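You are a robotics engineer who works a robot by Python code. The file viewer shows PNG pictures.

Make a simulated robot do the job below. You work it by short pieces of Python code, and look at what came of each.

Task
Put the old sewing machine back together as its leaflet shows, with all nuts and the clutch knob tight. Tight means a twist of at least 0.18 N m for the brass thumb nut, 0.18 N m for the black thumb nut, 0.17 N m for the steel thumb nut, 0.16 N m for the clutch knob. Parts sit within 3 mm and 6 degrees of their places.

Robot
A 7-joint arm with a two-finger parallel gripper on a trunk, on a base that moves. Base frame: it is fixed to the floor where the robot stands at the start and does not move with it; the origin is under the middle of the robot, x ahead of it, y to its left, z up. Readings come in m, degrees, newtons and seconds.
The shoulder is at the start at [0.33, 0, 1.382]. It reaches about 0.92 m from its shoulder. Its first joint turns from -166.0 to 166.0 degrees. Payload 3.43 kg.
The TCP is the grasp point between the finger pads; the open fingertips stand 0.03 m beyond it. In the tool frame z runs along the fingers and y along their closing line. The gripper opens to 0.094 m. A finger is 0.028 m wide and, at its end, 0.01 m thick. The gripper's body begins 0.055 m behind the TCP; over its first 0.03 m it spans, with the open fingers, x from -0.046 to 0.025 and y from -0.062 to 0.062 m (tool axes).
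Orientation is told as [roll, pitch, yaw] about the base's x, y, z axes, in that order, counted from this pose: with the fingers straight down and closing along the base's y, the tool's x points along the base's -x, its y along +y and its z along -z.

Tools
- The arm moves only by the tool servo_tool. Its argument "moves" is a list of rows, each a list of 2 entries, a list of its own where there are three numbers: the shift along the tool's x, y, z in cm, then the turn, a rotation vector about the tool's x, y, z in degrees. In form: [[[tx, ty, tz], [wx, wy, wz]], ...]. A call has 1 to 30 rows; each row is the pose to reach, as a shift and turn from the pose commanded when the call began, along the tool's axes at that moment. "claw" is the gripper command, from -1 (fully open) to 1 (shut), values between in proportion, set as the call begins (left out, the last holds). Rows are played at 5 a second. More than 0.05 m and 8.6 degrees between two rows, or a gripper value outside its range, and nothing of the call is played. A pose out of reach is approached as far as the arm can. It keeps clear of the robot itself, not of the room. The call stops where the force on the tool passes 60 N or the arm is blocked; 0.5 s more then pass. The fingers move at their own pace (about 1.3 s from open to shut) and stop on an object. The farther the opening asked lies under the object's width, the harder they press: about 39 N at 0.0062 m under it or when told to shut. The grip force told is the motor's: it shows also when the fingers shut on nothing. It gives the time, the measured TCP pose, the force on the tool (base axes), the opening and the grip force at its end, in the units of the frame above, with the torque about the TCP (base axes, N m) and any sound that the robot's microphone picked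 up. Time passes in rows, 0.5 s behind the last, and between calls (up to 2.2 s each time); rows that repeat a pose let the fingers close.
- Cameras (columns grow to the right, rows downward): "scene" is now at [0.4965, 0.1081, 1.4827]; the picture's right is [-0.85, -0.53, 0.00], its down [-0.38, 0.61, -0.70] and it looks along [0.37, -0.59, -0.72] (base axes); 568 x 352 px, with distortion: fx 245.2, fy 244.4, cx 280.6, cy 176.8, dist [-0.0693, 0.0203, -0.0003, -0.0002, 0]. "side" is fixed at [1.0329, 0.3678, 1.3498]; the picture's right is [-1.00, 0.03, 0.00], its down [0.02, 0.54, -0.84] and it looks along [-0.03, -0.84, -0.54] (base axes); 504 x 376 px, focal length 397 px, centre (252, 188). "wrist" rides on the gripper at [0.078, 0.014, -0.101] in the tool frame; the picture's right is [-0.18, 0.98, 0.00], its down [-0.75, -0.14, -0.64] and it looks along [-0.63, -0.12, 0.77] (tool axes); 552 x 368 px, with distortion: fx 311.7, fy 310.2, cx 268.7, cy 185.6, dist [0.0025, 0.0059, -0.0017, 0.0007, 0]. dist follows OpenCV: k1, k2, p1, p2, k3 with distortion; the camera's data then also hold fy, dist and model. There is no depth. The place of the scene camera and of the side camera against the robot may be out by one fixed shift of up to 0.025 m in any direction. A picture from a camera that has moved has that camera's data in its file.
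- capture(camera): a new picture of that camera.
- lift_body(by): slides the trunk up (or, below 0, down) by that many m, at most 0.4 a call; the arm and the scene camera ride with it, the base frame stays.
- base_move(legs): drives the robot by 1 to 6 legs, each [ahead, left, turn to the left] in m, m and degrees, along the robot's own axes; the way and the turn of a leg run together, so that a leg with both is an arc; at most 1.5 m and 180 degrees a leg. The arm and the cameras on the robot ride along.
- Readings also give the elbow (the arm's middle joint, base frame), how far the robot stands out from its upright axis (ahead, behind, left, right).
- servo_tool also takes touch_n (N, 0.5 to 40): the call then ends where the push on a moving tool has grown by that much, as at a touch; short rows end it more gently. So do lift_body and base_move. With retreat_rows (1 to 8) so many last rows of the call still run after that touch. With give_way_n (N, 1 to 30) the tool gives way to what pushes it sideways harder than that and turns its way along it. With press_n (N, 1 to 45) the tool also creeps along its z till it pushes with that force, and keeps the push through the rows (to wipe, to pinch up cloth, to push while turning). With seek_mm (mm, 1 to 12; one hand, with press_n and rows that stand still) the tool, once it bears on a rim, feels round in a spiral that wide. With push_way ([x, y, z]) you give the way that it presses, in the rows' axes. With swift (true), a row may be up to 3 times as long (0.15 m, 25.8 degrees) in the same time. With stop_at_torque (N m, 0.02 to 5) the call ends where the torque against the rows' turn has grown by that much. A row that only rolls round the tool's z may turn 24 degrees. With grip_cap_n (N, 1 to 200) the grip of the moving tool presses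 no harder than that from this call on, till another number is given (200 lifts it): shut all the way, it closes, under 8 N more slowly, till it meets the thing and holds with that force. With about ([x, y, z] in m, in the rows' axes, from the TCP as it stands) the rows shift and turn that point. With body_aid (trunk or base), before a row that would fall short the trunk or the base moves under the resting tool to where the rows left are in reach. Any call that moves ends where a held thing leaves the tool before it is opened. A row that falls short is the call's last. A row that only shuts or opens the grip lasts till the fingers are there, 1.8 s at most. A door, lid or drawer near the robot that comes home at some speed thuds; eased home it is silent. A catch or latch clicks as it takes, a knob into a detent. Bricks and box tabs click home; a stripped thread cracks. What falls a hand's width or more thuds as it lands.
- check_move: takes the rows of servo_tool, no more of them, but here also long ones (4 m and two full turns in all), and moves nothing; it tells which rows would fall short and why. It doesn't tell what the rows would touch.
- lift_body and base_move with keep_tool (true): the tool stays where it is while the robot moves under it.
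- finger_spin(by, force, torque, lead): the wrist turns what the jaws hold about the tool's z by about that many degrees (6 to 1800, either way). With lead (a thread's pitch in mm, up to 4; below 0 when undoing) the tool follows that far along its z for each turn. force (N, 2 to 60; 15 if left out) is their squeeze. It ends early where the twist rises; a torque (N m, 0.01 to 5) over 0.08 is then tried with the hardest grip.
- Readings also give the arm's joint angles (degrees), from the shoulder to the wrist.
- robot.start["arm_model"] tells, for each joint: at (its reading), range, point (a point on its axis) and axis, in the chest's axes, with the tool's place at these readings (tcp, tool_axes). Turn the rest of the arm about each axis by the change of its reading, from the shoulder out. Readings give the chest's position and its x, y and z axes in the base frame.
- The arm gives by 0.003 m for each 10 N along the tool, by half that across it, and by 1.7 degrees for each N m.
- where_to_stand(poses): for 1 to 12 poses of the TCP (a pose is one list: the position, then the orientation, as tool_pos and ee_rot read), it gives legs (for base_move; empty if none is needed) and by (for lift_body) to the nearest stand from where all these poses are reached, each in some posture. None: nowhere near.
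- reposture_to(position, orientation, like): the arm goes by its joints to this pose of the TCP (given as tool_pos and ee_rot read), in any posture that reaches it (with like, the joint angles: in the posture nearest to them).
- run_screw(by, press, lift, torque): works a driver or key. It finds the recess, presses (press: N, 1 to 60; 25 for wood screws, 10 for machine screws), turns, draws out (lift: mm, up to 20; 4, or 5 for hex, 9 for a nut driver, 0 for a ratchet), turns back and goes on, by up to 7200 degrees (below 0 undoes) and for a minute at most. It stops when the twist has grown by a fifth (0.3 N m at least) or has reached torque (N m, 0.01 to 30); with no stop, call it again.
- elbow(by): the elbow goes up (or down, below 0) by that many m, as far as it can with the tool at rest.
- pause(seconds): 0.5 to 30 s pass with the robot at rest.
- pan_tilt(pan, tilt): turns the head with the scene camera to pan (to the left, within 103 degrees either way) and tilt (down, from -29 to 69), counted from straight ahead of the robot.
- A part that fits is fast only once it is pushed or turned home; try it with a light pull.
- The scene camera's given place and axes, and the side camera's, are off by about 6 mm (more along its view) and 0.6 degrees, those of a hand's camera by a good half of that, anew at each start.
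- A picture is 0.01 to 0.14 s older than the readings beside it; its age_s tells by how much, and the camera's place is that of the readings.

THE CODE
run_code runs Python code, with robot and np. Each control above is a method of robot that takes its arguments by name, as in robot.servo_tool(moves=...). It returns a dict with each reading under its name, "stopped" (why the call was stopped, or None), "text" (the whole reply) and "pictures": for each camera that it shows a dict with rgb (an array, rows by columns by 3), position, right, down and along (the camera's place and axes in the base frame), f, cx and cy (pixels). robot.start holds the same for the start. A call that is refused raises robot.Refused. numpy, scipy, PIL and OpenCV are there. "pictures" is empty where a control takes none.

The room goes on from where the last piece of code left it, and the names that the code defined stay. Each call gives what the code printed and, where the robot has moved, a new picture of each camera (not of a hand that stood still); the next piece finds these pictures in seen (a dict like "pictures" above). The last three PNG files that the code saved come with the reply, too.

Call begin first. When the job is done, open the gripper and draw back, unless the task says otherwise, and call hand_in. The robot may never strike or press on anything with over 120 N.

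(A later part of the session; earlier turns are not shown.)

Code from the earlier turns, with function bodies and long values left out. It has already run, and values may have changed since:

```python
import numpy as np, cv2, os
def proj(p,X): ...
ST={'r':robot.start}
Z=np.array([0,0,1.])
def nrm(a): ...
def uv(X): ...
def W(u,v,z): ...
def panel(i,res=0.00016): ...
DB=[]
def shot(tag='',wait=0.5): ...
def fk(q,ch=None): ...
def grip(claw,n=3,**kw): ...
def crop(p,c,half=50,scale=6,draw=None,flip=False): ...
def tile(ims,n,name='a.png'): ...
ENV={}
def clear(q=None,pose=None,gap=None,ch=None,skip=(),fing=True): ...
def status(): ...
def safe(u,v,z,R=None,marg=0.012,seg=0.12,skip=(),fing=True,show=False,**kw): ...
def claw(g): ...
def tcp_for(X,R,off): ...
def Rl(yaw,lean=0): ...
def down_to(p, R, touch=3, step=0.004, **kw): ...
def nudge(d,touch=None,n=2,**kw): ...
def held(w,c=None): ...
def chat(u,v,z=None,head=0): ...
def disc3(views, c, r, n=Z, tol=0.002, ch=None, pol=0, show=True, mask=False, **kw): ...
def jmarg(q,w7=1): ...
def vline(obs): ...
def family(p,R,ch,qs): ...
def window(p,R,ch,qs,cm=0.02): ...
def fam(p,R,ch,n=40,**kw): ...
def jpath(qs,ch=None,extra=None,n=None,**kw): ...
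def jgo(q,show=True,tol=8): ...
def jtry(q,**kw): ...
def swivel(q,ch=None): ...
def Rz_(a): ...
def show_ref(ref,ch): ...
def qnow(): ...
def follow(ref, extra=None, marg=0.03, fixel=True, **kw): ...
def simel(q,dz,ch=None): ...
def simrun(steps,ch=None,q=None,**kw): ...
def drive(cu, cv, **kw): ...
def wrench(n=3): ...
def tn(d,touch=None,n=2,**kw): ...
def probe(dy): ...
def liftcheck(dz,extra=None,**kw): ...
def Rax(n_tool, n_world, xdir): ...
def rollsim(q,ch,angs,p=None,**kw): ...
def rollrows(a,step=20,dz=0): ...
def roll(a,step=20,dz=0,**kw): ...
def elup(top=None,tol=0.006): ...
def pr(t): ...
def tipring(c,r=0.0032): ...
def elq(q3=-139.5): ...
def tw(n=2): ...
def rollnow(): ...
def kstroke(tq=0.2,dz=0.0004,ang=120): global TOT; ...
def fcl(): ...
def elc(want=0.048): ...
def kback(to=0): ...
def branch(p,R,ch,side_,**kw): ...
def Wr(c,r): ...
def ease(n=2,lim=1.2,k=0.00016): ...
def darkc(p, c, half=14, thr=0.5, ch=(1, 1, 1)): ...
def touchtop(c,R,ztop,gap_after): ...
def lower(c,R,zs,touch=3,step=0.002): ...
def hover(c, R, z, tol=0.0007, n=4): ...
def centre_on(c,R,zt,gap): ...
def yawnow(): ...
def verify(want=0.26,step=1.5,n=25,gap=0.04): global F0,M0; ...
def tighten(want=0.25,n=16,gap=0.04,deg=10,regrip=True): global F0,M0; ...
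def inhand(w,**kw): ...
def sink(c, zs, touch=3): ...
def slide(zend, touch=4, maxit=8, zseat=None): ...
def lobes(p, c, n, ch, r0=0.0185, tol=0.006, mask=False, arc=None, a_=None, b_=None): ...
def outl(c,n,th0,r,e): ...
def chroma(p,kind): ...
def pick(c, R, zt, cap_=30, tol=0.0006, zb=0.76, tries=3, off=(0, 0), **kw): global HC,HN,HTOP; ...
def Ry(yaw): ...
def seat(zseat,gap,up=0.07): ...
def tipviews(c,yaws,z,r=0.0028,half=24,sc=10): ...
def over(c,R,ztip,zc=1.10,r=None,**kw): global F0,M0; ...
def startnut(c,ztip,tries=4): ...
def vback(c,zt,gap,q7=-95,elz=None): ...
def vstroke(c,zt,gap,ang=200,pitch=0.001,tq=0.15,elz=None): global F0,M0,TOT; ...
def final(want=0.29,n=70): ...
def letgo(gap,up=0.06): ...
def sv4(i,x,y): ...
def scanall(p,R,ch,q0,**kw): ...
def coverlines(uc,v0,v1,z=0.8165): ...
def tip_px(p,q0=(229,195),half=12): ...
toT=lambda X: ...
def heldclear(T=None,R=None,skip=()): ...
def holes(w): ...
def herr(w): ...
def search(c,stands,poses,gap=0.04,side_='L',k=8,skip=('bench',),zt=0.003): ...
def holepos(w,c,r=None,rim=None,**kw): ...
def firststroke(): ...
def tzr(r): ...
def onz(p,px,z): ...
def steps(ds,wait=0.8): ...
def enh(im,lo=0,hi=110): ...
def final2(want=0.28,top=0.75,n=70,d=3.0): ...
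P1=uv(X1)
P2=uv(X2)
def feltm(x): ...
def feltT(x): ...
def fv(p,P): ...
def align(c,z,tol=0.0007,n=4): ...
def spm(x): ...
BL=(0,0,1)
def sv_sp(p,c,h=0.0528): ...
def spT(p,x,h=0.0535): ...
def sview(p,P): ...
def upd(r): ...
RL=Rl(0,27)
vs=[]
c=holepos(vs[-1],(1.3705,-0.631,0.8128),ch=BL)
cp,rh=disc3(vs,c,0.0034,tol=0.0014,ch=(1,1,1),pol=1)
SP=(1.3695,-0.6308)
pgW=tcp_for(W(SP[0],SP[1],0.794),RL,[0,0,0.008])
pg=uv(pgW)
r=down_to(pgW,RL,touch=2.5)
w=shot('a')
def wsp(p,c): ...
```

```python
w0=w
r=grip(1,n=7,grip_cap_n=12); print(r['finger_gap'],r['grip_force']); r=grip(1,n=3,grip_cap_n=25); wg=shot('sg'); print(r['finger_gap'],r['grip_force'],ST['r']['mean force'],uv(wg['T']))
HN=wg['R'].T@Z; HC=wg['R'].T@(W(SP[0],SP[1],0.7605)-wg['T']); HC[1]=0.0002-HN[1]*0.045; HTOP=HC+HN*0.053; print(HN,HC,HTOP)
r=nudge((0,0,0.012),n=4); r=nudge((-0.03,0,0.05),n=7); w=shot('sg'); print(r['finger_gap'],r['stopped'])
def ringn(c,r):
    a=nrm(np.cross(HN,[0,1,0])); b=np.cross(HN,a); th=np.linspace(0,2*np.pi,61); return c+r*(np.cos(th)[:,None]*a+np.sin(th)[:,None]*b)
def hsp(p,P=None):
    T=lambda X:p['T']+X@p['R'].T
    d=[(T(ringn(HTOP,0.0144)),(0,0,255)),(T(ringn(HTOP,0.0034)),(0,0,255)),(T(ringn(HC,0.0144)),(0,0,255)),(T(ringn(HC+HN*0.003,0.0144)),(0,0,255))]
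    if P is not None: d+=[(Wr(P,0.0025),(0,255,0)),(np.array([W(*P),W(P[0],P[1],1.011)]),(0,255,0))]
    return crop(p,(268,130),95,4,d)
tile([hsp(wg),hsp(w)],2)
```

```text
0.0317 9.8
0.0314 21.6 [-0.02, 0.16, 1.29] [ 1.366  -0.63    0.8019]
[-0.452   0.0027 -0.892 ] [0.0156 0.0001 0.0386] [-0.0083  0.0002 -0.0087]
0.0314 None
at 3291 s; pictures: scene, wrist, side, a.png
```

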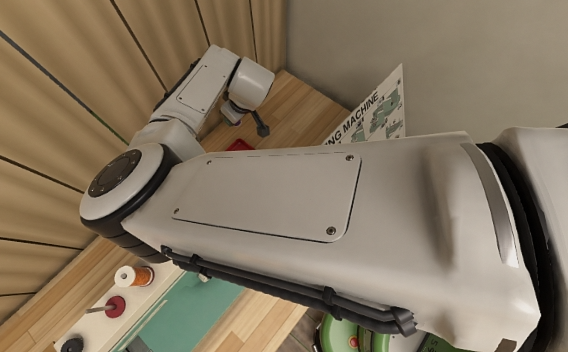

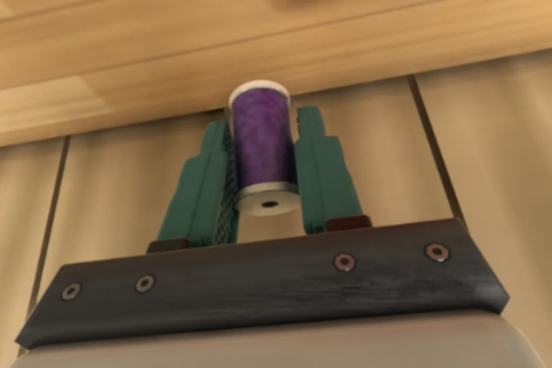

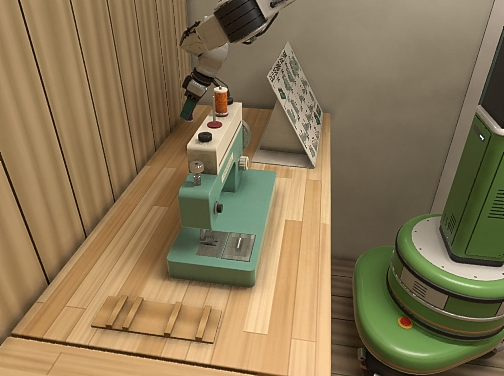

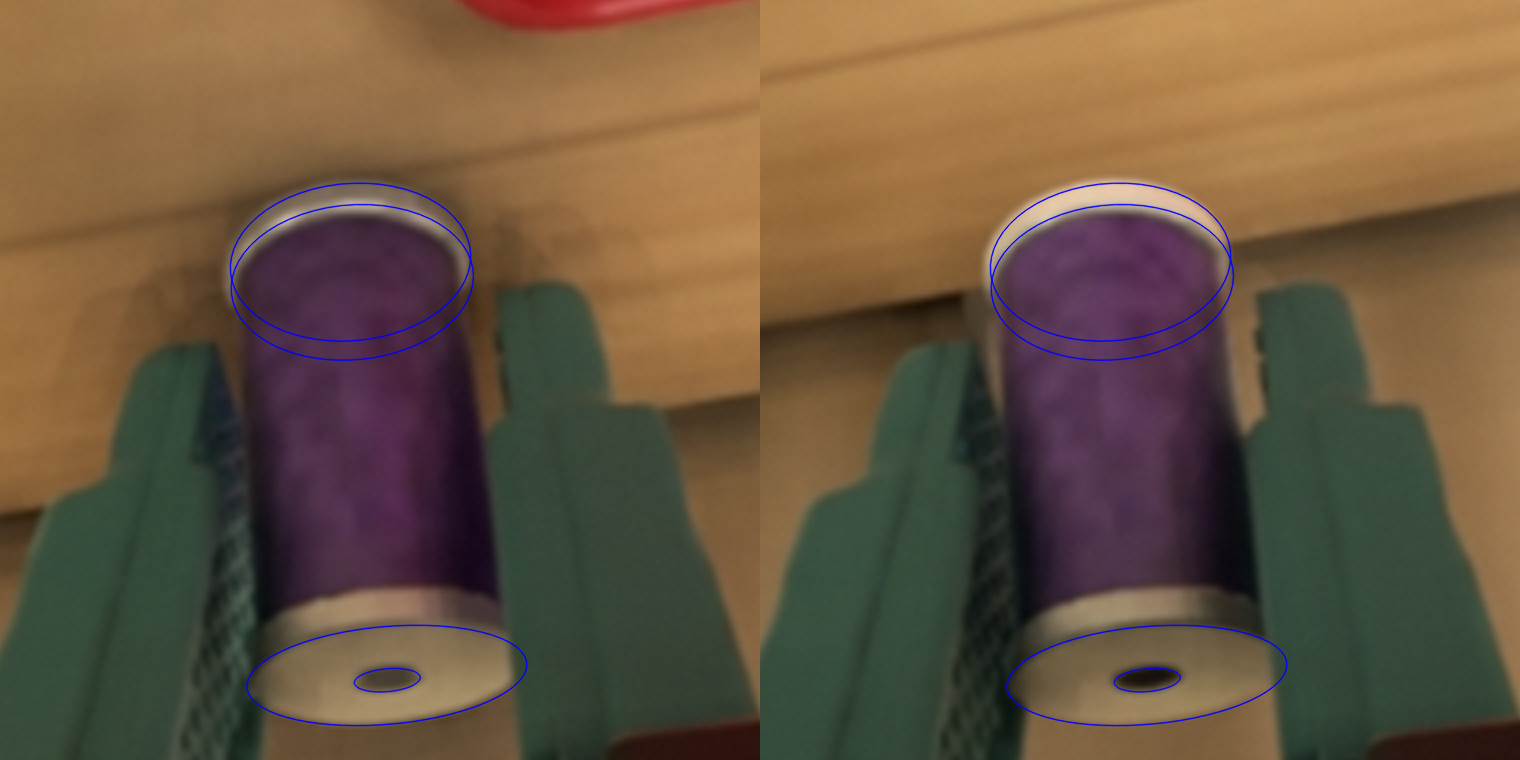

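```python
ENV.pop('purple',None); HC[1]=-0.0002; HN=nrm(HTOP-HC)
safe(1.29,-0.63,0.95,RL,show=True); safe(1.28,-0.58,1.08,RL,show=True); safe(1.27,-0.53,1.17,RL,show=True)
RS=Ry(0); pa=uv(tcp_for(W(P1[0],P1[1],1.12),RS,HC)); pb=uv(tcp_for(W(P1[0],P1[1],1.0118),RS,HC)); print(pa,pb)
for st in ((0.66,-0.26),(0.7,-0.25)):
    ch=chat(*st); q=qnow(); print(st,uv(fk(q,ch)[0]),clear(q,ch=ch)[:2])
    simrun([(*pa,RS),(*pb,RS)],ch,q)
```

```text
uv [ 1.2872 -0.6315  0.9503] rot [  0.1 -27.1   0.2] q [-41.1, 71.3, 106.7, 106.1, -40.4, -72.0, -76.2] elb [ 1.1023 -0.3255  1.2334] gap 0.0314 F [-0.1, -0.5, -1.0] clr [(0.0668, 'cam', 'leaflet'), (0.0946, 'elbow', 'orange'), (0.1046, 'fing', 'wall')]
uv [ 1.2798 -0.5791  1.0783] rot [  0.1 -27.   -0.1] q [-50.4, 82.8, 97.4, 117.5, -54.6, -77.3, -71.3] elb [ 1.0798 -0.2711  1.3136] gap 0.0314 F [-0.2, -0.5, -0.1] clr [(0.1121, 'fing', 'wall'), (0.1205, 'cam', 'leaflet'), (0.1245, 'body', 'wall')]
uv [ 1.2713 -0.529   1.171 ] rot [ -0.1 -27.1  -0.1] q [-59.4, 81.4, 81.7, 121.7, -63.5, -87.7, -59.1] elb [ 1.038  -0.2289  1.3175] gap 0.0314 F [-0.5, -0.1, 0.2] clr [(0.1205, 'fing', 'wall'), (0.133, 'body', 'wall'), (0.1441, 'fore2', 'wall')]
[ 1.1293 -0.192   1.1614] [ 1.1293 -0.192   1.0532]
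(0.66, -0.26) [ 1.1103 -0.2616  1.1717] [(0.0655, 'fing', 'orange'), (0.1485, 'body', 'orange')]
   (np.float64(1.1293054814252423), np.float64(-0.1919699008685118), np.float64(1.161444489675197)) [-68.  81.  83. 117. -65. -83. -47.] 0.0 (0.0581, 'fing', 'pin1') [0.8337 0.0652 1.3098] (0.2569, 'fore2', 'pin1')
   (np.float64(1.1293054814252423), np.float64(-0.1919699008685118), np.float64(1.053244489675197)) [-69.  72.  94. 114. -52. -75. -47.] 0.0 (0.0114, 'fing', 'orange') [0.8191 0.0562 1.2485] (0.1593, 'fore2', 'pin1')
(0.7, -0.25) [ 1.1503 -0.2516  1.1717] [(0.0662, 'fing', 'orange'), (0.1361, 'body', 'orange')]
   (np.float64(1.1293054814252423), np.float64(-0.1919699008685118), np.float64(1.161444489675197)) [-70.  81.  83. 124. -64. -85. -52.] 0.0 (0.058, 'fing', 'orange') [0.8585 0.0827 1.3086] (0.2566, 'fore2', 'pin1')
   (np.float64(1.1293054814252423), np.float64(-0.1919699008685118), np.float64(1.053244489675197)) [-72.  72.  96. 122. -50. -77. -51.] 0.0 (0.0114, 'fing', 'orange') [0.841  0.074  1.2464] (0.1581, 'fore2', 'pin1')
at 3295 s; pictures: scene, wrist, side
```

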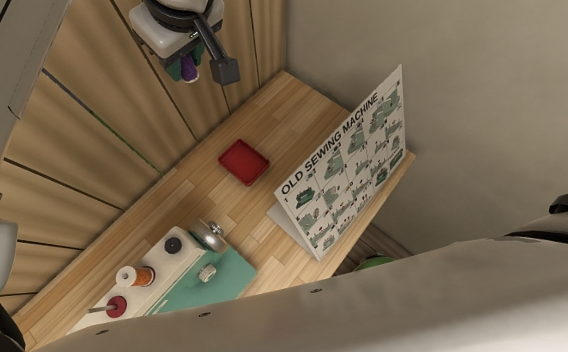

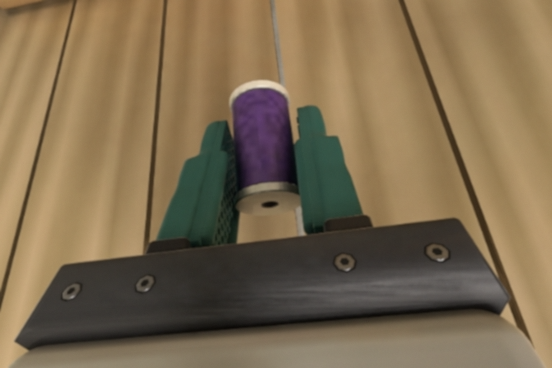

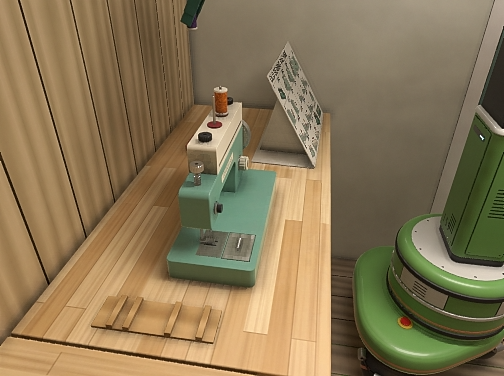

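```python
for st in ((0.68,-0.26),):
    ch=chat(*st)
    for yaw in (-45,-70,-90,45,90):
        RS=Ry(yaw); pa=uv(tcp_for(W(P1[0],P1[1],1.12),RS,HC)); pb=uv(tcp_for(W(P1[0],P1[1],1.0118),RS,HC)); print(yaw,clear(pose=(W(*pb),RS),gap=0.044,skip=('pin1',))[:3])
        simrun([(*np.round(pa,3),RS),(*np.round(pb,3),RS)],ch,qnow(),skip=('pin1',))
```

```text
-45 [(0.0044, 'fing', 'orange'), (0.0554, 'body', 'orange'), (0.0965, 'cam', 'cover')]
   (np.float64(1.13), np.float64(-0.189), np.float64(1.161)) [-75.  79.  85. 111. -85. -72.  11.] 0.0 (0.0581, 'fing', 'orange') [0.8106 0.0821 1.2952] (0.2527, 'fore2', 'pin1')
   (np.float64(1.13), np.float64(-0.189), np.float64(1.053)) [-77.  70.  95. 107. -76. -65.  15.] 0.0 (0.0085, 'fing', 'orange') [0.7958 0.0692 1.234 ] (0.1666, 'fore2', 'pin1')
-70 [(0.0131, 'fing', 'cover'), (0.0653, 'body', 'orange'), (0.0865, 'cam', 'nutL')]
   (np.float64(1.131), np.float64(-0.189), np.float64(1.161)) [-72.  77.  85. 102. -96. -77.  42.] 0.0 (0.0588, 'fing', 'orange') [0.8248 0.0745 1.2871] (0.2469, 'fore2', 'pin1')
   (np.float64(1.131), np.float64(-0.189), np.float64(1.053)) [-74.  69.  93.  99. -88. -71.  48.] 0.0 (0.0129, 'fing', 'cover') [0.8109 0.0609 1.2278] (0.1634, 'fore2', 'nutL')
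-90 [(0.0131, 'fing', 'cover'), (0.0675, 'body', 'orange'), (0.0853, 'cam', 'nutL')]
   (np.float64(1.133), np.float64(-0.188), np.float64(1.161)) [ -69.   77.   84.   95. -102.  -84.   64.] 0.0 (0.0592, 'fing', 'orange') [0.8474 0.0639 1.2874] (0.2341, 'fore2', 'wall')
   (np.float64(1.133), np.float64(-0.188), np.float64(1.053)) [-70.  69.  92.  91. -94. -78.  71.] 0.0 (0.0129, 'fing', 'cover') [0.8353 0.0508 1.2302] (0.1583, 'fore2', 'nutL')
45 [(0.0014, 'fing', 'orange'), (0.0157, 'body', 'orange'), (0.0788, 'cam', 'orange')]
   (np.float64(1.13), np.float64(-0.194), np.float64(1.161)) [ -57.   80.   82.  117.  -58. -107.  -96.] 0.0 (0.0575, 'fing', 'orange') [0.9089 0.0288 1.309 ] (0.2461, 'fore2', 'pin1')
   (np.float64(1.13), np.float64(-0.194), np.float64(1.053)) [-59.  72.  93. 114. -46. -99. -97.] 0.0 (0.0041, 'fing', 'orange') [0.8941 0.0231 1.2515] (0.1474, 'fore2', 'pin1')
90 [(0.0131, 'fing', 'cover'), (0.0163, 'body', 'orange'), (0.0509, 'cam', 'orange')]
   (np.float64(1.133), np.float64(-0.195), np.float64(1.161)) [ -48.   86.   87.  101.  -70. -115. -139.] 0.0 (0.059, 'fing', 'orange') [ 0.9556 -0.0099  1.3437] (0.2026, 'fore2', 'wall')
   (np.float64(1.133), np.float64(-0.195), np.float64(1.053)) [ -48.   78.   96.   98.  -61. -107. -140.] 0.0 (0.0129, 'fing', 'cover') [ 0.951  -0.0168  1.2855] (0.1375, 'fore2', 'orange')
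at 3295 s; pictures: none, as the robot has not moved
```

```python
safe(1.27,-0.50,1.175,Ry(0)); drive(0.68,-0.26); status()
RS=Ry(-90); pa=uv(tcp_for(W(P1[0],P1[1],1.125),RS,HC)); safe(*pa,RS,show=True); wa=shot('a')
P=uv(tcp_for(W(P1[0],P1[1],1.088),RS,HC)); safe(*P,RS,fing=False); w=shot('a'); print(held(w),w['gap']); F0,M0=wrench(2)
tile([hsp(wa,P1),hsp(w,P1)],2)
```

```text
drive None [0.2926, -0.3155, -10.6] [ 0.6804 -0.2525  1.3652] (0.0653, 'fing', 'orange')
uv [ 1.1281 -0.2234  1.1741] rot [  0.4 -26.7   0.4] q [-63.4, 81.5, 81.3, 121.4, -64.7, -87.1, -55.4] elb [0.8757 0.0605 1.3142] gap 0.0314 F [-0.7, -0.1, -0.5] clr [(0.065, 'fing', 'orange'), (0.1441, 'body', 'orange'), (0.1814, 'neck', 'orange')]
uv [ 1.1345 -0.1899  1.1655] rot [  0.4 -27.1 -89.8] q [-67.1, 75.9, 82.3, 95.4, -100.5, -86.0, 62.7] elb [0.8531 0.066  1.282 ] gap 0.0313 F [-0.7, -0.5, -0.3] clr [(0.0617, 'fing', 'pin1'), (0.1401, 'body', 'pin1'), (0.175, 'neck', 'pin1')]
[ 1.1319 -0.1909  1.0882] 0.0313
at 3305 s; pictures: scene, wrist, side, a.png
```

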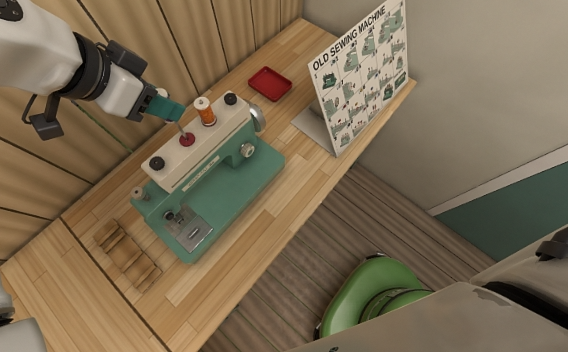

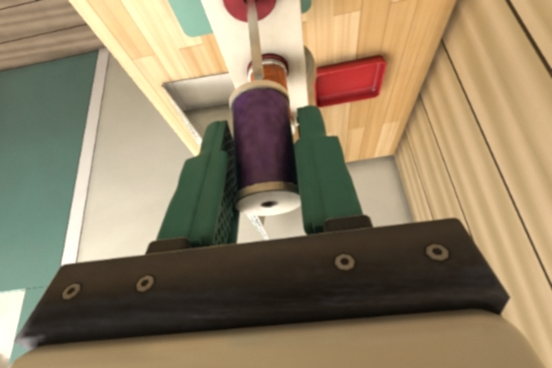

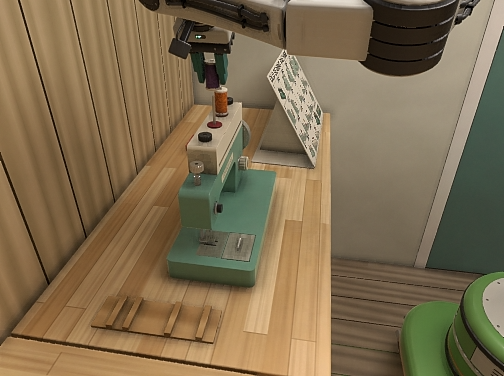

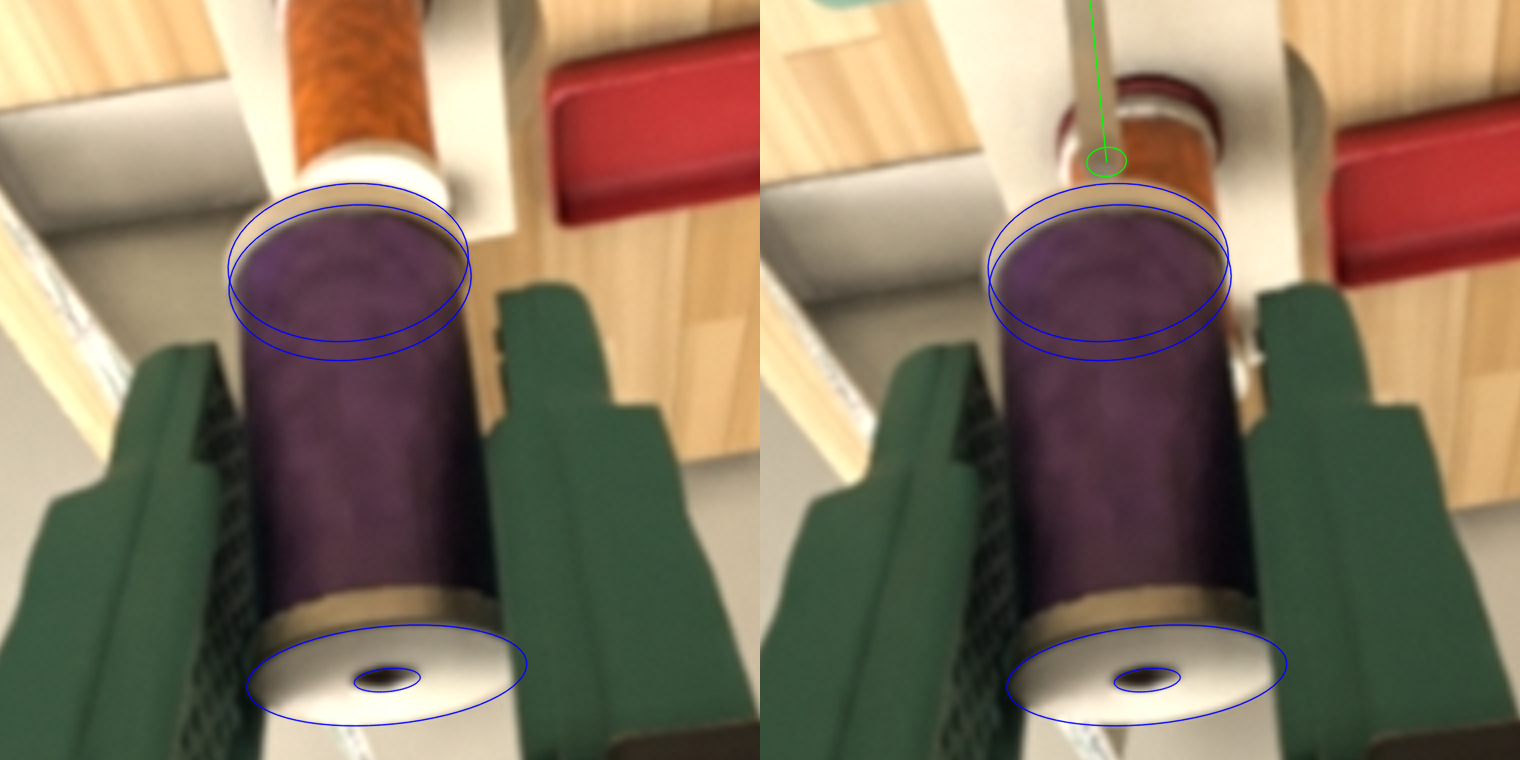

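```python
P1b=np.array([1.1317,-0.1918,1.0707])
e1=held(w)[:2]-P1b[:2]; nudge((-e1[0]*0.5,-e1[1]*0.5,1.0750-held(w)[2]),touch=2,n=7); w=shot('a'); print(held(w))
w=align(P1b,1.0745); w0=w
r,w=sink(P1b[:2],[1.061],touch=1.8)
tile([hsp(w0,P1b),hsp(w,P1b)],2)
```

```text
[ 1.1329 -0.1909  1.075 ]
  al [ 1.1318 -0.1917  1.0747]
   [ 1.132  -0.1912  1.0702] True (array([ 2.4, -0.3,  0.7]), 0.005, array([-0.02, -0.13,  0.06]))
at 3310 s; pictures: scene, wrist, side, a.png
```

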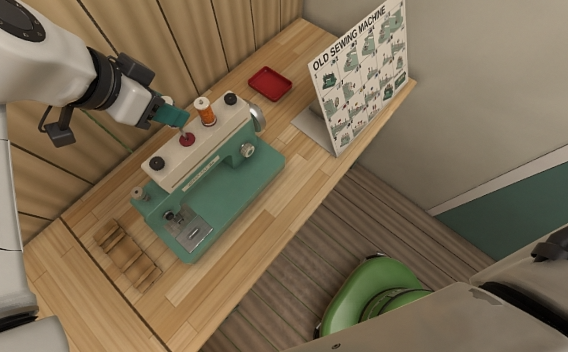

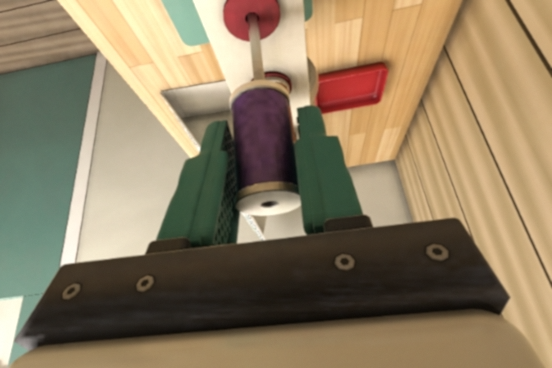

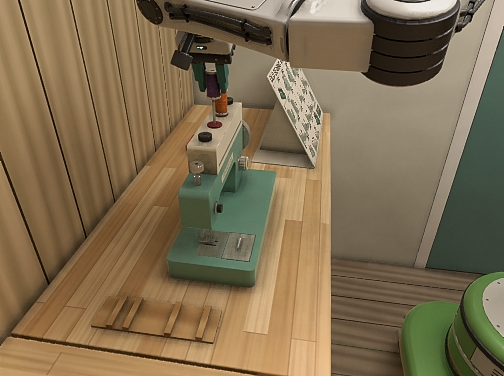

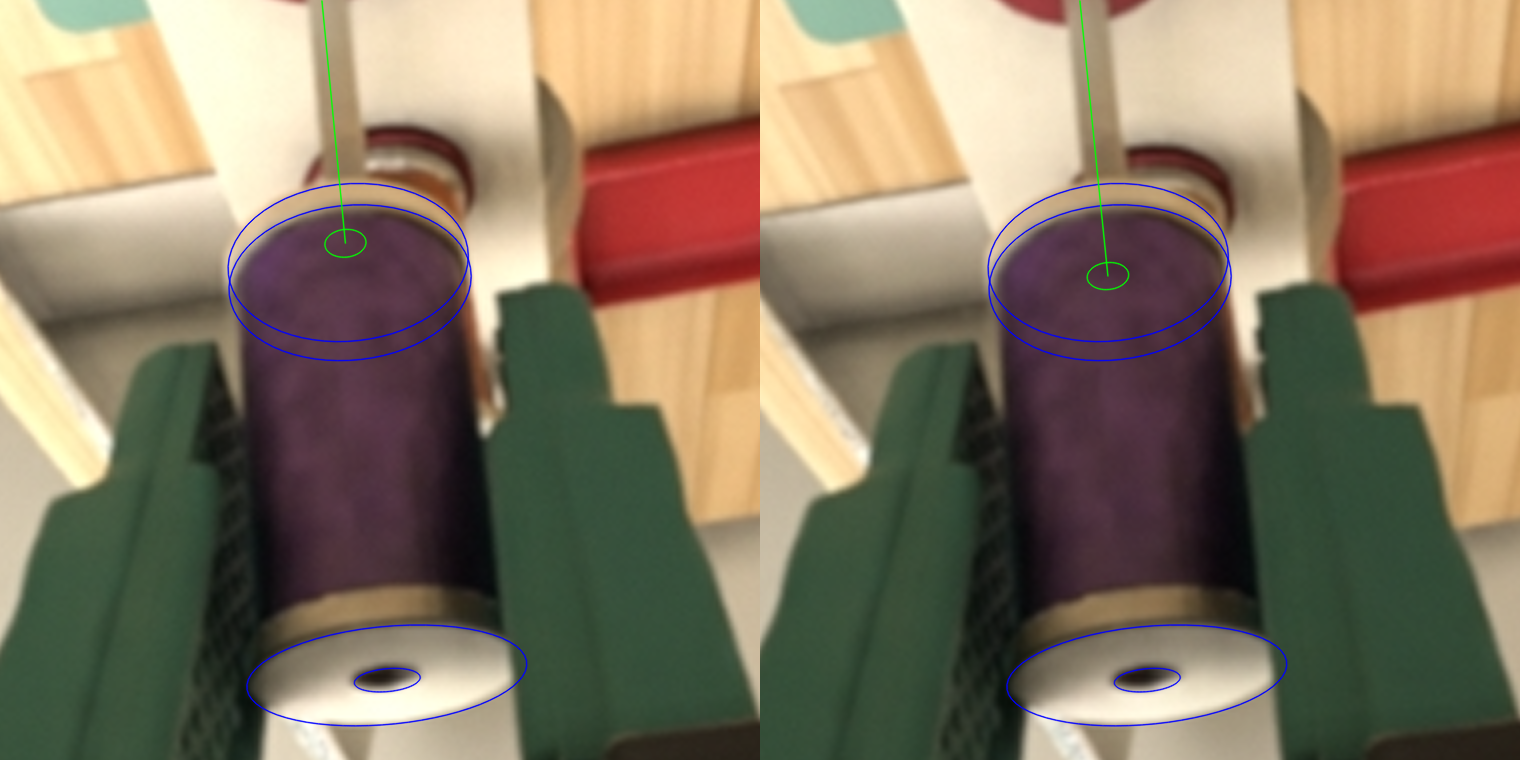

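```python
r=nudge((0.0007,-0.0003,0),n=2); w=shot('a'); print(held(w),tw(1))
r=nudge((0,0,-0.008),touch=2.5,n=7); w=shot('a'); print(held(w),bool(r['stopped']),tw(1))
tile([hsp(w,P1b)],1)
```

```text
[ 1.1327 -0.1923  1.0708] (array([-0.5,  0.5,  0. ]), -0.039, array([-0.04,  0.01,  0.04]))
[ 1.1317 -0.1904  1.0651] True (array([1.1, 0.3, 0.7]), -0.003, array([ 0.02, -0.05,  0.03]))
at 3315 s; pictures: scene, wrist, side, a.png
```

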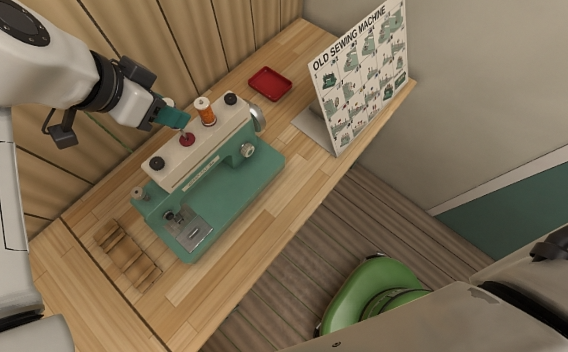

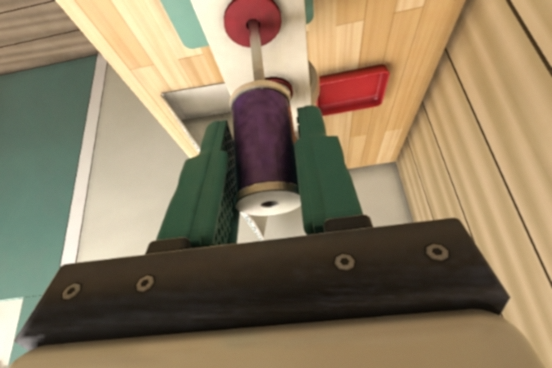

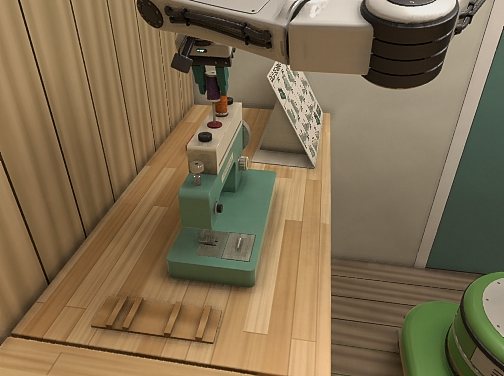

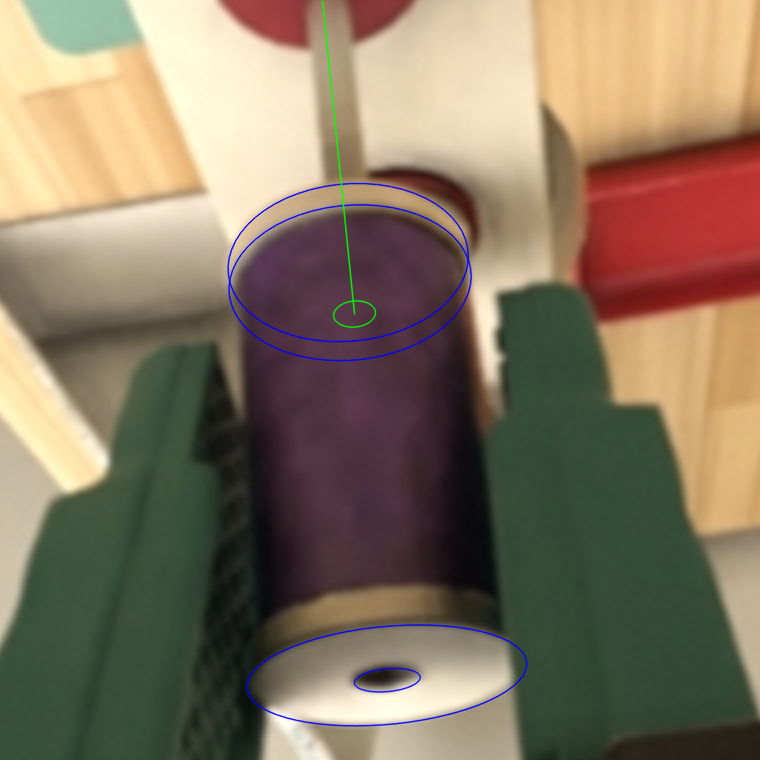

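```python
nudge((0.0005,-0.0007,0),n=2)
w=slide(1.0090,touch=3,zseat=1.0118,maxit=10); print(held(w),tw(1)); status()
tile([hsp(w,P1b)],1)
```

```text
[ 1.1326 -0.1927  1.0405] False [-0.6 -0.   0.2]
   [ 1.1325 -0.1922  1.0179] False [-0.1  0.8 -0.3]
   [ 1.1329 -0.192   1.0125] True [0.1 0.2 1.5]
[ 1.1329 -0.192   1.0125] (array([0.6, 0.5, 1.5]), 0.004, array([-0.02,  0.01, -0.01]))
uv [ 1.1324 -0.1895  1.0532] rot [  0.7 -26.7 -90.3] q [-68.8, 66.6, 89.5, 92.0, -91.2, -80.6, 69.4] elb [0.8362 0.0529 1.2214] gap 0.0313 F [1.5, 0.5, 0.7] clr [(0.0122, 'fing', 'pin1'), (0.0392, 'body', 'pin1'), (0.0728, 'neck', 'pin1')]
at 3331 s; pictures: scene, wrist, side, a.png
```

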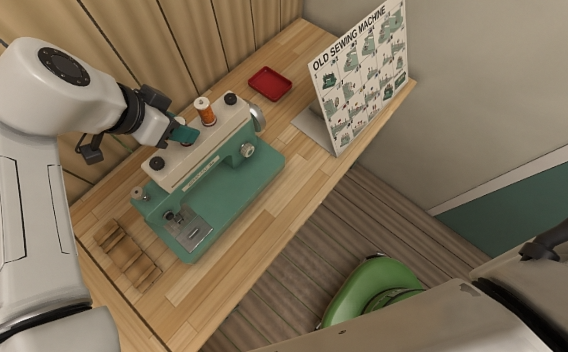

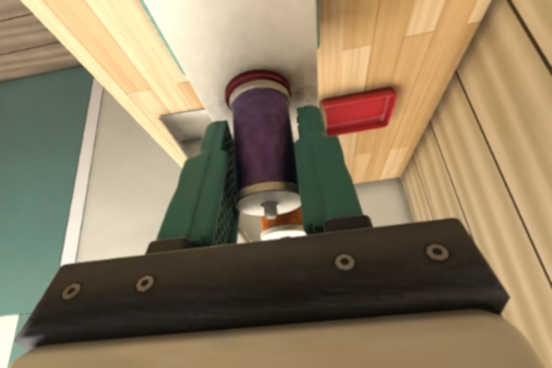

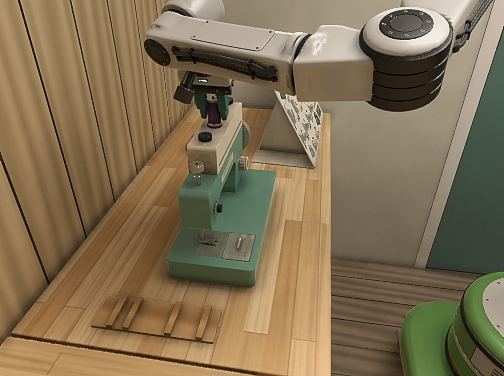

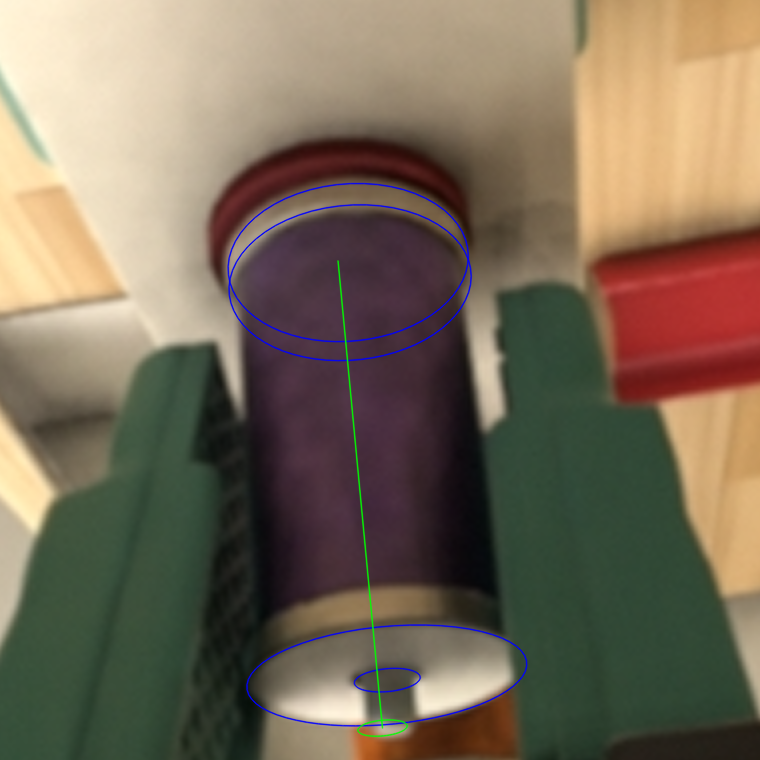

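```python
nudge((0,0,0.0005)); grip(claw(0.046),n=5,grip_cap_n=200); nudge((0,0.004,0.04),n=6); nudge((0,0.01,0.07),n=6); status()
ENV['purple2']=('c',np.array([1.1324,-0.1918,1.02]),np.array([1.1324,-0.1918,1.058]),0.018)
HN=np.array([0,0,-1.0]); vs=[]
for yaw in (-90,0,70):
    safe(1.132,-0.222,1.15,Rl(yaw)); vs.append(shot('fin'))
ims=[]
for P in (P1,P2):
    c,rr=disc3(vs,(P[0],P[1],1.0645),0.0146,ch=BL,pol=-1,mask=True)
tile([crop(p,proj(p,W(1.132,-0.222,1.04)),90,3) for p in vs],3)
```

```text
uv [ 1.131  -0.1743  1.1655] rot [  0.8 -26.8 -90.2] q [-68.3, 74.7, 80.7, 94.9, -99.4, -88.4, 64.6] elb [0.8423 0.0669 1.2716] gap 0.0462 F [0.1, -0.1, -0.6] clr [(0.0666, 'fing', 'pin1'), (0.1464, 'body', 'pin1'), (0.18, 'neck', 'pin1')]
disc [ 1.1319 -0.1927  1.0642] 0.0146 med 0.19
disc [ 1.1315 -0.2515  1.0646] 0.0146 med 0.19
at 3345 s; pictures: scene, wrist, side, a.png
```

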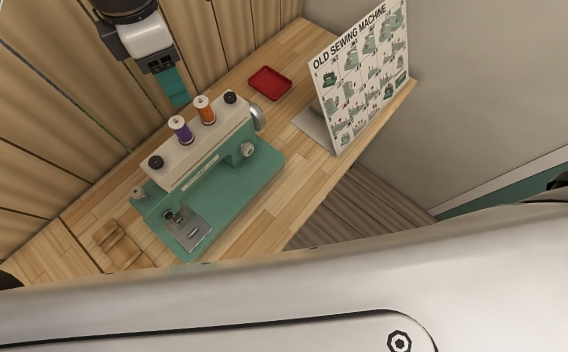

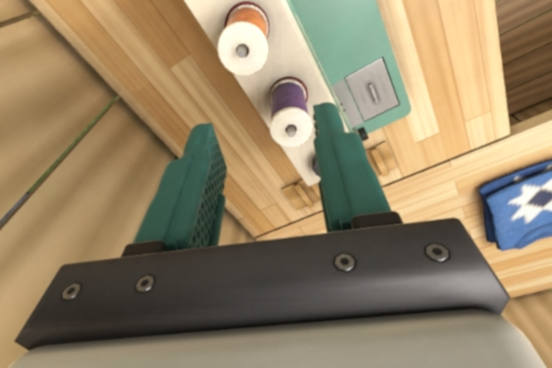

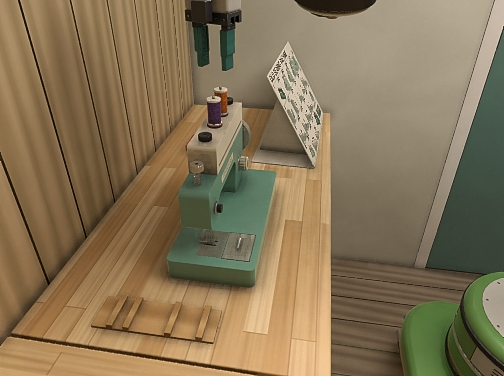

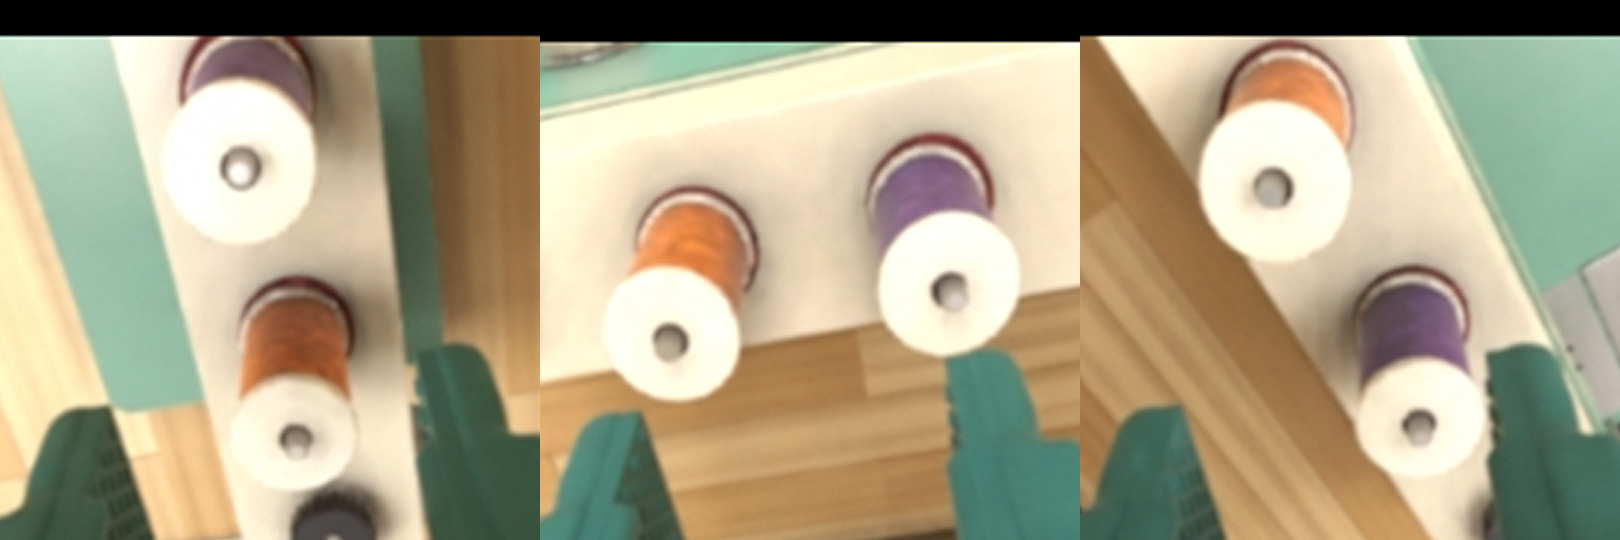

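```python
tile([panel(k,0.00022) for k in range(1,21)],5,'b.png')
safe(1.09,-0.2,1.16,Rl(0))
for pose in [((1.02,-0.18,1.02),Rl(0,30)),((0.99,-0.2,0.95),Rl(0,45))]:
    simrun([(1.05,-0.16,1.13,Rl(0,10)),(*pose[0],pose[1])])
```

```text
   (1.05, -0.16, 1.13) [-76.  77.  85. 122. -74. -93. -44.] 0.0 (0.0578, 'fing', 'purple2') [0.8021 0.0888 1.2852] (0.242, 'fore2', 'purple2')
   (1.02, -0.18, 1.02) [-91.  65. 106. 136. -40. -77. -47.] 0.0 (0.0533, 'fing', 'purple2') [0.7077 0.0783 1.1972] (0.1947, 'fore2', 'purple2')
   (1.05, -0.16, 1.13) [-76.  77.  85. 122. -74. -93. -44.] 0.0 (0.0578, 'fing', 'purple2') [0.8021 0.0888 1.2852] (0.242, 'fore2', 'purple2')
   (0.99, -0.2, 0.95) [-105.   59.  129.  138.   -8.  -60.  -52.] 0.0 (0.0548, 'fing', 'purple2') [0.6238 0.0472 1.1509] (0.2183, 'fore2', 'purple2')
at 3348 s; pictures: scene, wrist, side, b.png
```

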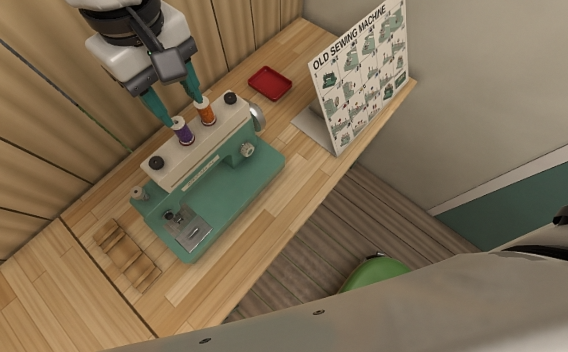

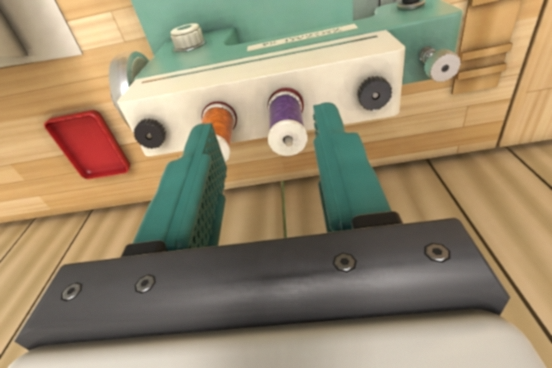

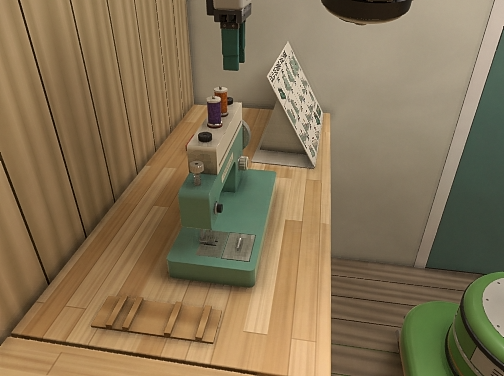

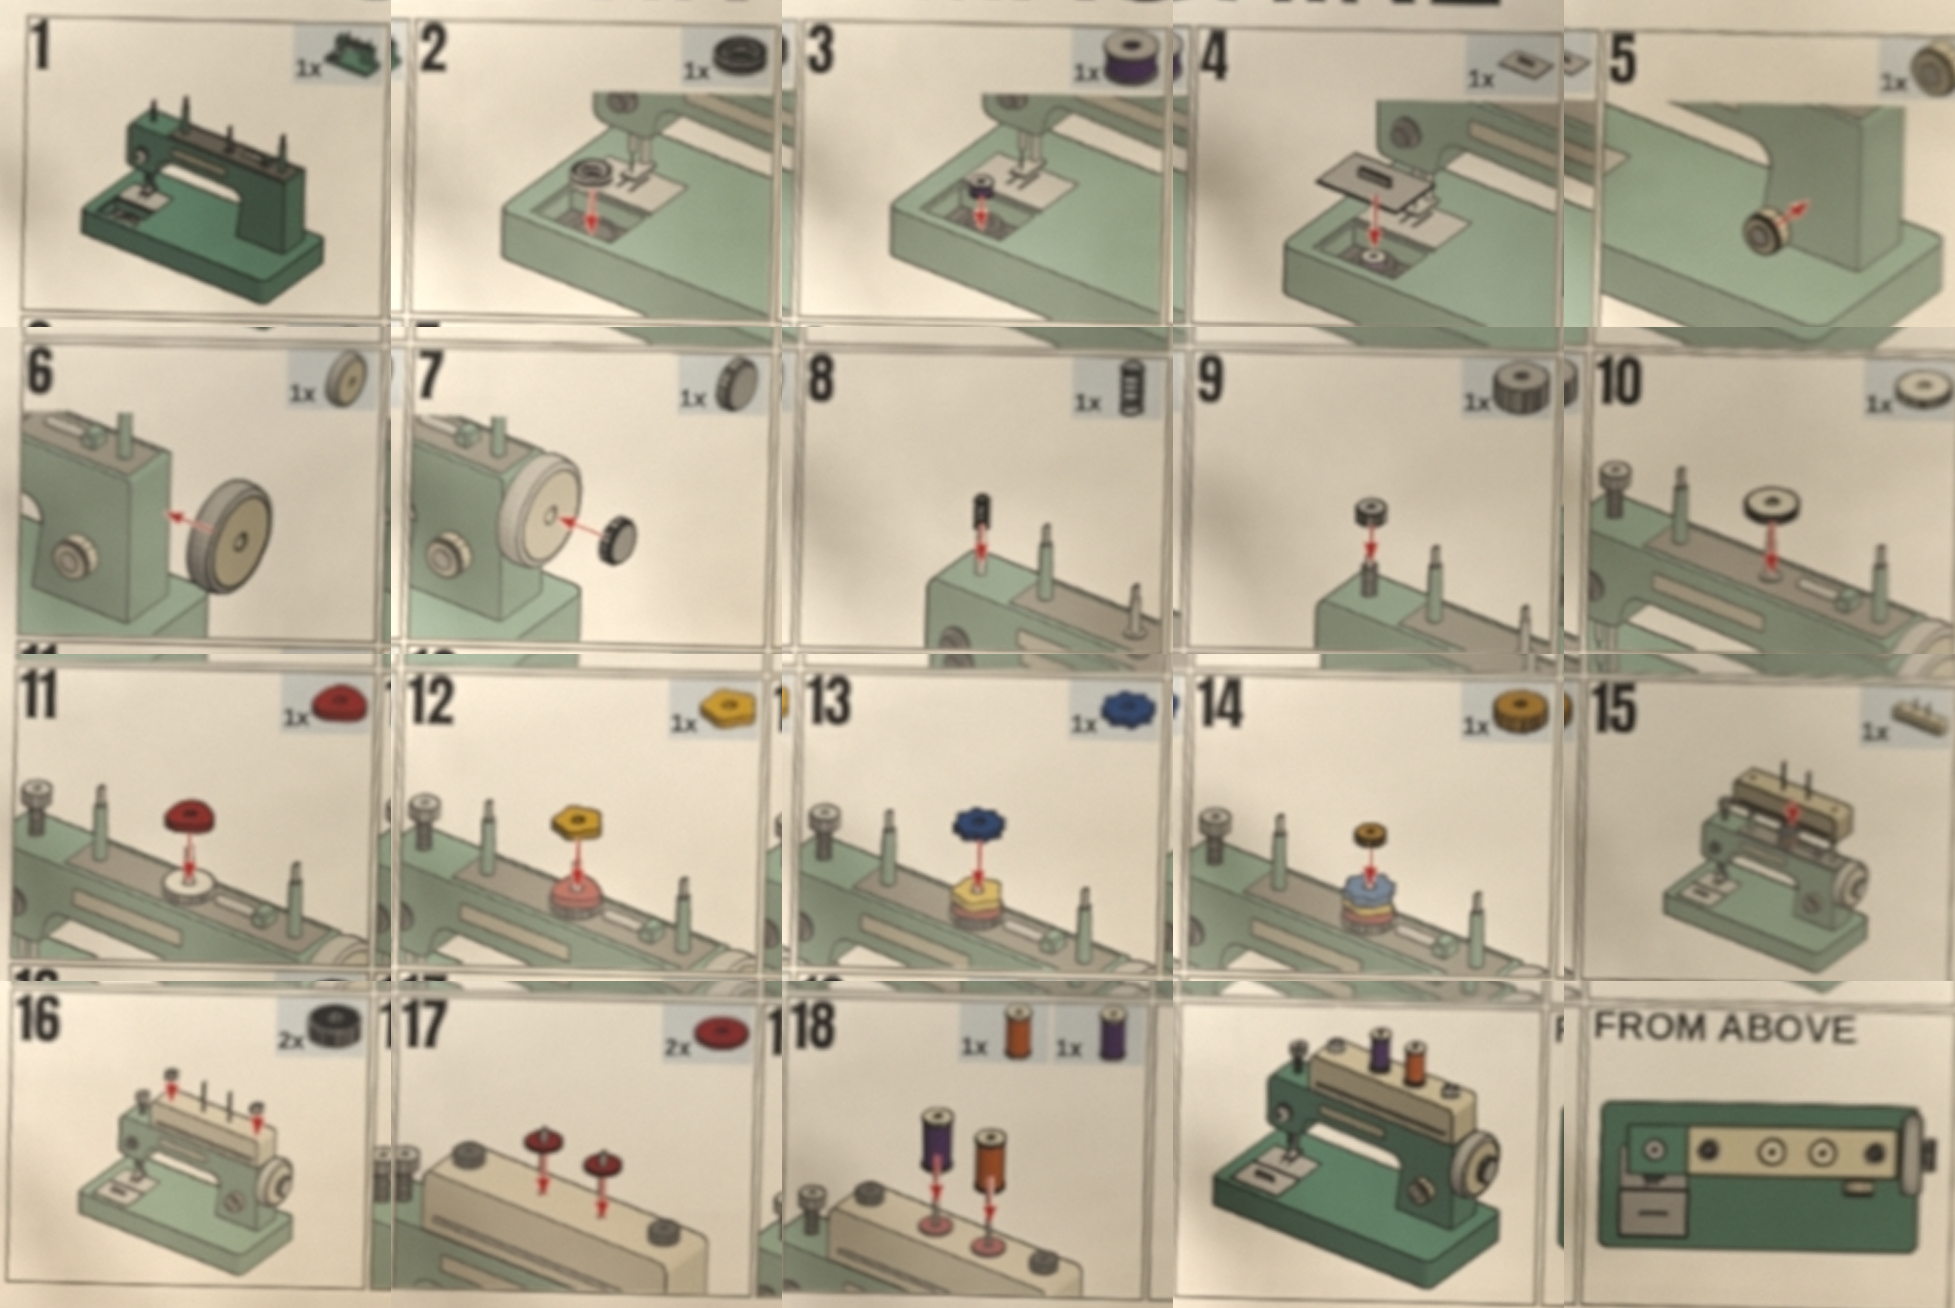

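```python
safe(1.08,-0.24,1.15,Rl(-90)); safe(1.075,-0.33,1.10,Rl(-90),show=True); v1=shot('fin')
safe(1.08,-0.24,1.15,Rl(-90)); safe(1.06,-0.10,1.13,Rl(-90)); safe(1.03,-0.08,1.0,Rl(-90),show=True); v2=shot('fin')
old=[p for p in DB if p['tag']=='dial on']; print([ (uv(p['T']),np.round(proj(p,W(1.09,-0.29,0.87)))) for p in old])
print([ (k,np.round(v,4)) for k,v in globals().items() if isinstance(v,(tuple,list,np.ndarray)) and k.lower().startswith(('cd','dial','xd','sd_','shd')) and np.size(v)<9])
print(ENV['shaftD'],ENV['knob'],ENV['knobC'])
tile([cv2.resize(v1['rgb'],None,fx=2,fy=2,interpolation=cv2.INTER_CUBIC),cv2.resize(v2['rgb'],None,fx=2,fy=2,interpolation=cv2.INTER_CUBIC)],1)
```

```text
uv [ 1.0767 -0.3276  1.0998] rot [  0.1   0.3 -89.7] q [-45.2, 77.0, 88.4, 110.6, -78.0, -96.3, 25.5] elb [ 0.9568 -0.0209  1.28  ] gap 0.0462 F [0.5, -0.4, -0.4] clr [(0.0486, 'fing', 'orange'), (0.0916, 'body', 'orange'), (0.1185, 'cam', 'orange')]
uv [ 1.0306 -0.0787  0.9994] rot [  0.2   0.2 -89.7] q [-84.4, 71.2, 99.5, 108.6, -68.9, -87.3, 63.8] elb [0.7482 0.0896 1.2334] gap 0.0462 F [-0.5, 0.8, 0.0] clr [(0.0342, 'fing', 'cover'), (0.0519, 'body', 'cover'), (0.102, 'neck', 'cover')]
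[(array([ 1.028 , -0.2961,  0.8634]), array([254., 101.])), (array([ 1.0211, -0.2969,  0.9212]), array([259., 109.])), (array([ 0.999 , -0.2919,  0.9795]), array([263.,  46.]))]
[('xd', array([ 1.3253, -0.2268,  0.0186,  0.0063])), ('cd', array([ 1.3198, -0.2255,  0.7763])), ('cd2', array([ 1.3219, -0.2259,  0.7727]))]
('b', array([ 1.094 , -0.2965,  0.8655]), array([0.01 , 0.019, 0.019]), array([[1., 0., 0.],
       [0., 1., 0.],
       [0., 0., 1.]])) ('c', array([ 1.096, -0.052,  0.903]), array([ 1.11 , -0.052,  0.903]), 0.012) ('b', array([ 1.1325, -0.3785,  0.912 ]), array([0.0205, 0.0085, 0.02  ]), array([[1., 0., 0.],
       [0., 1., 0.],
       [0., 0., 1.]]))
at 3358 s; pictures: scene, wrist, side, a.png
```

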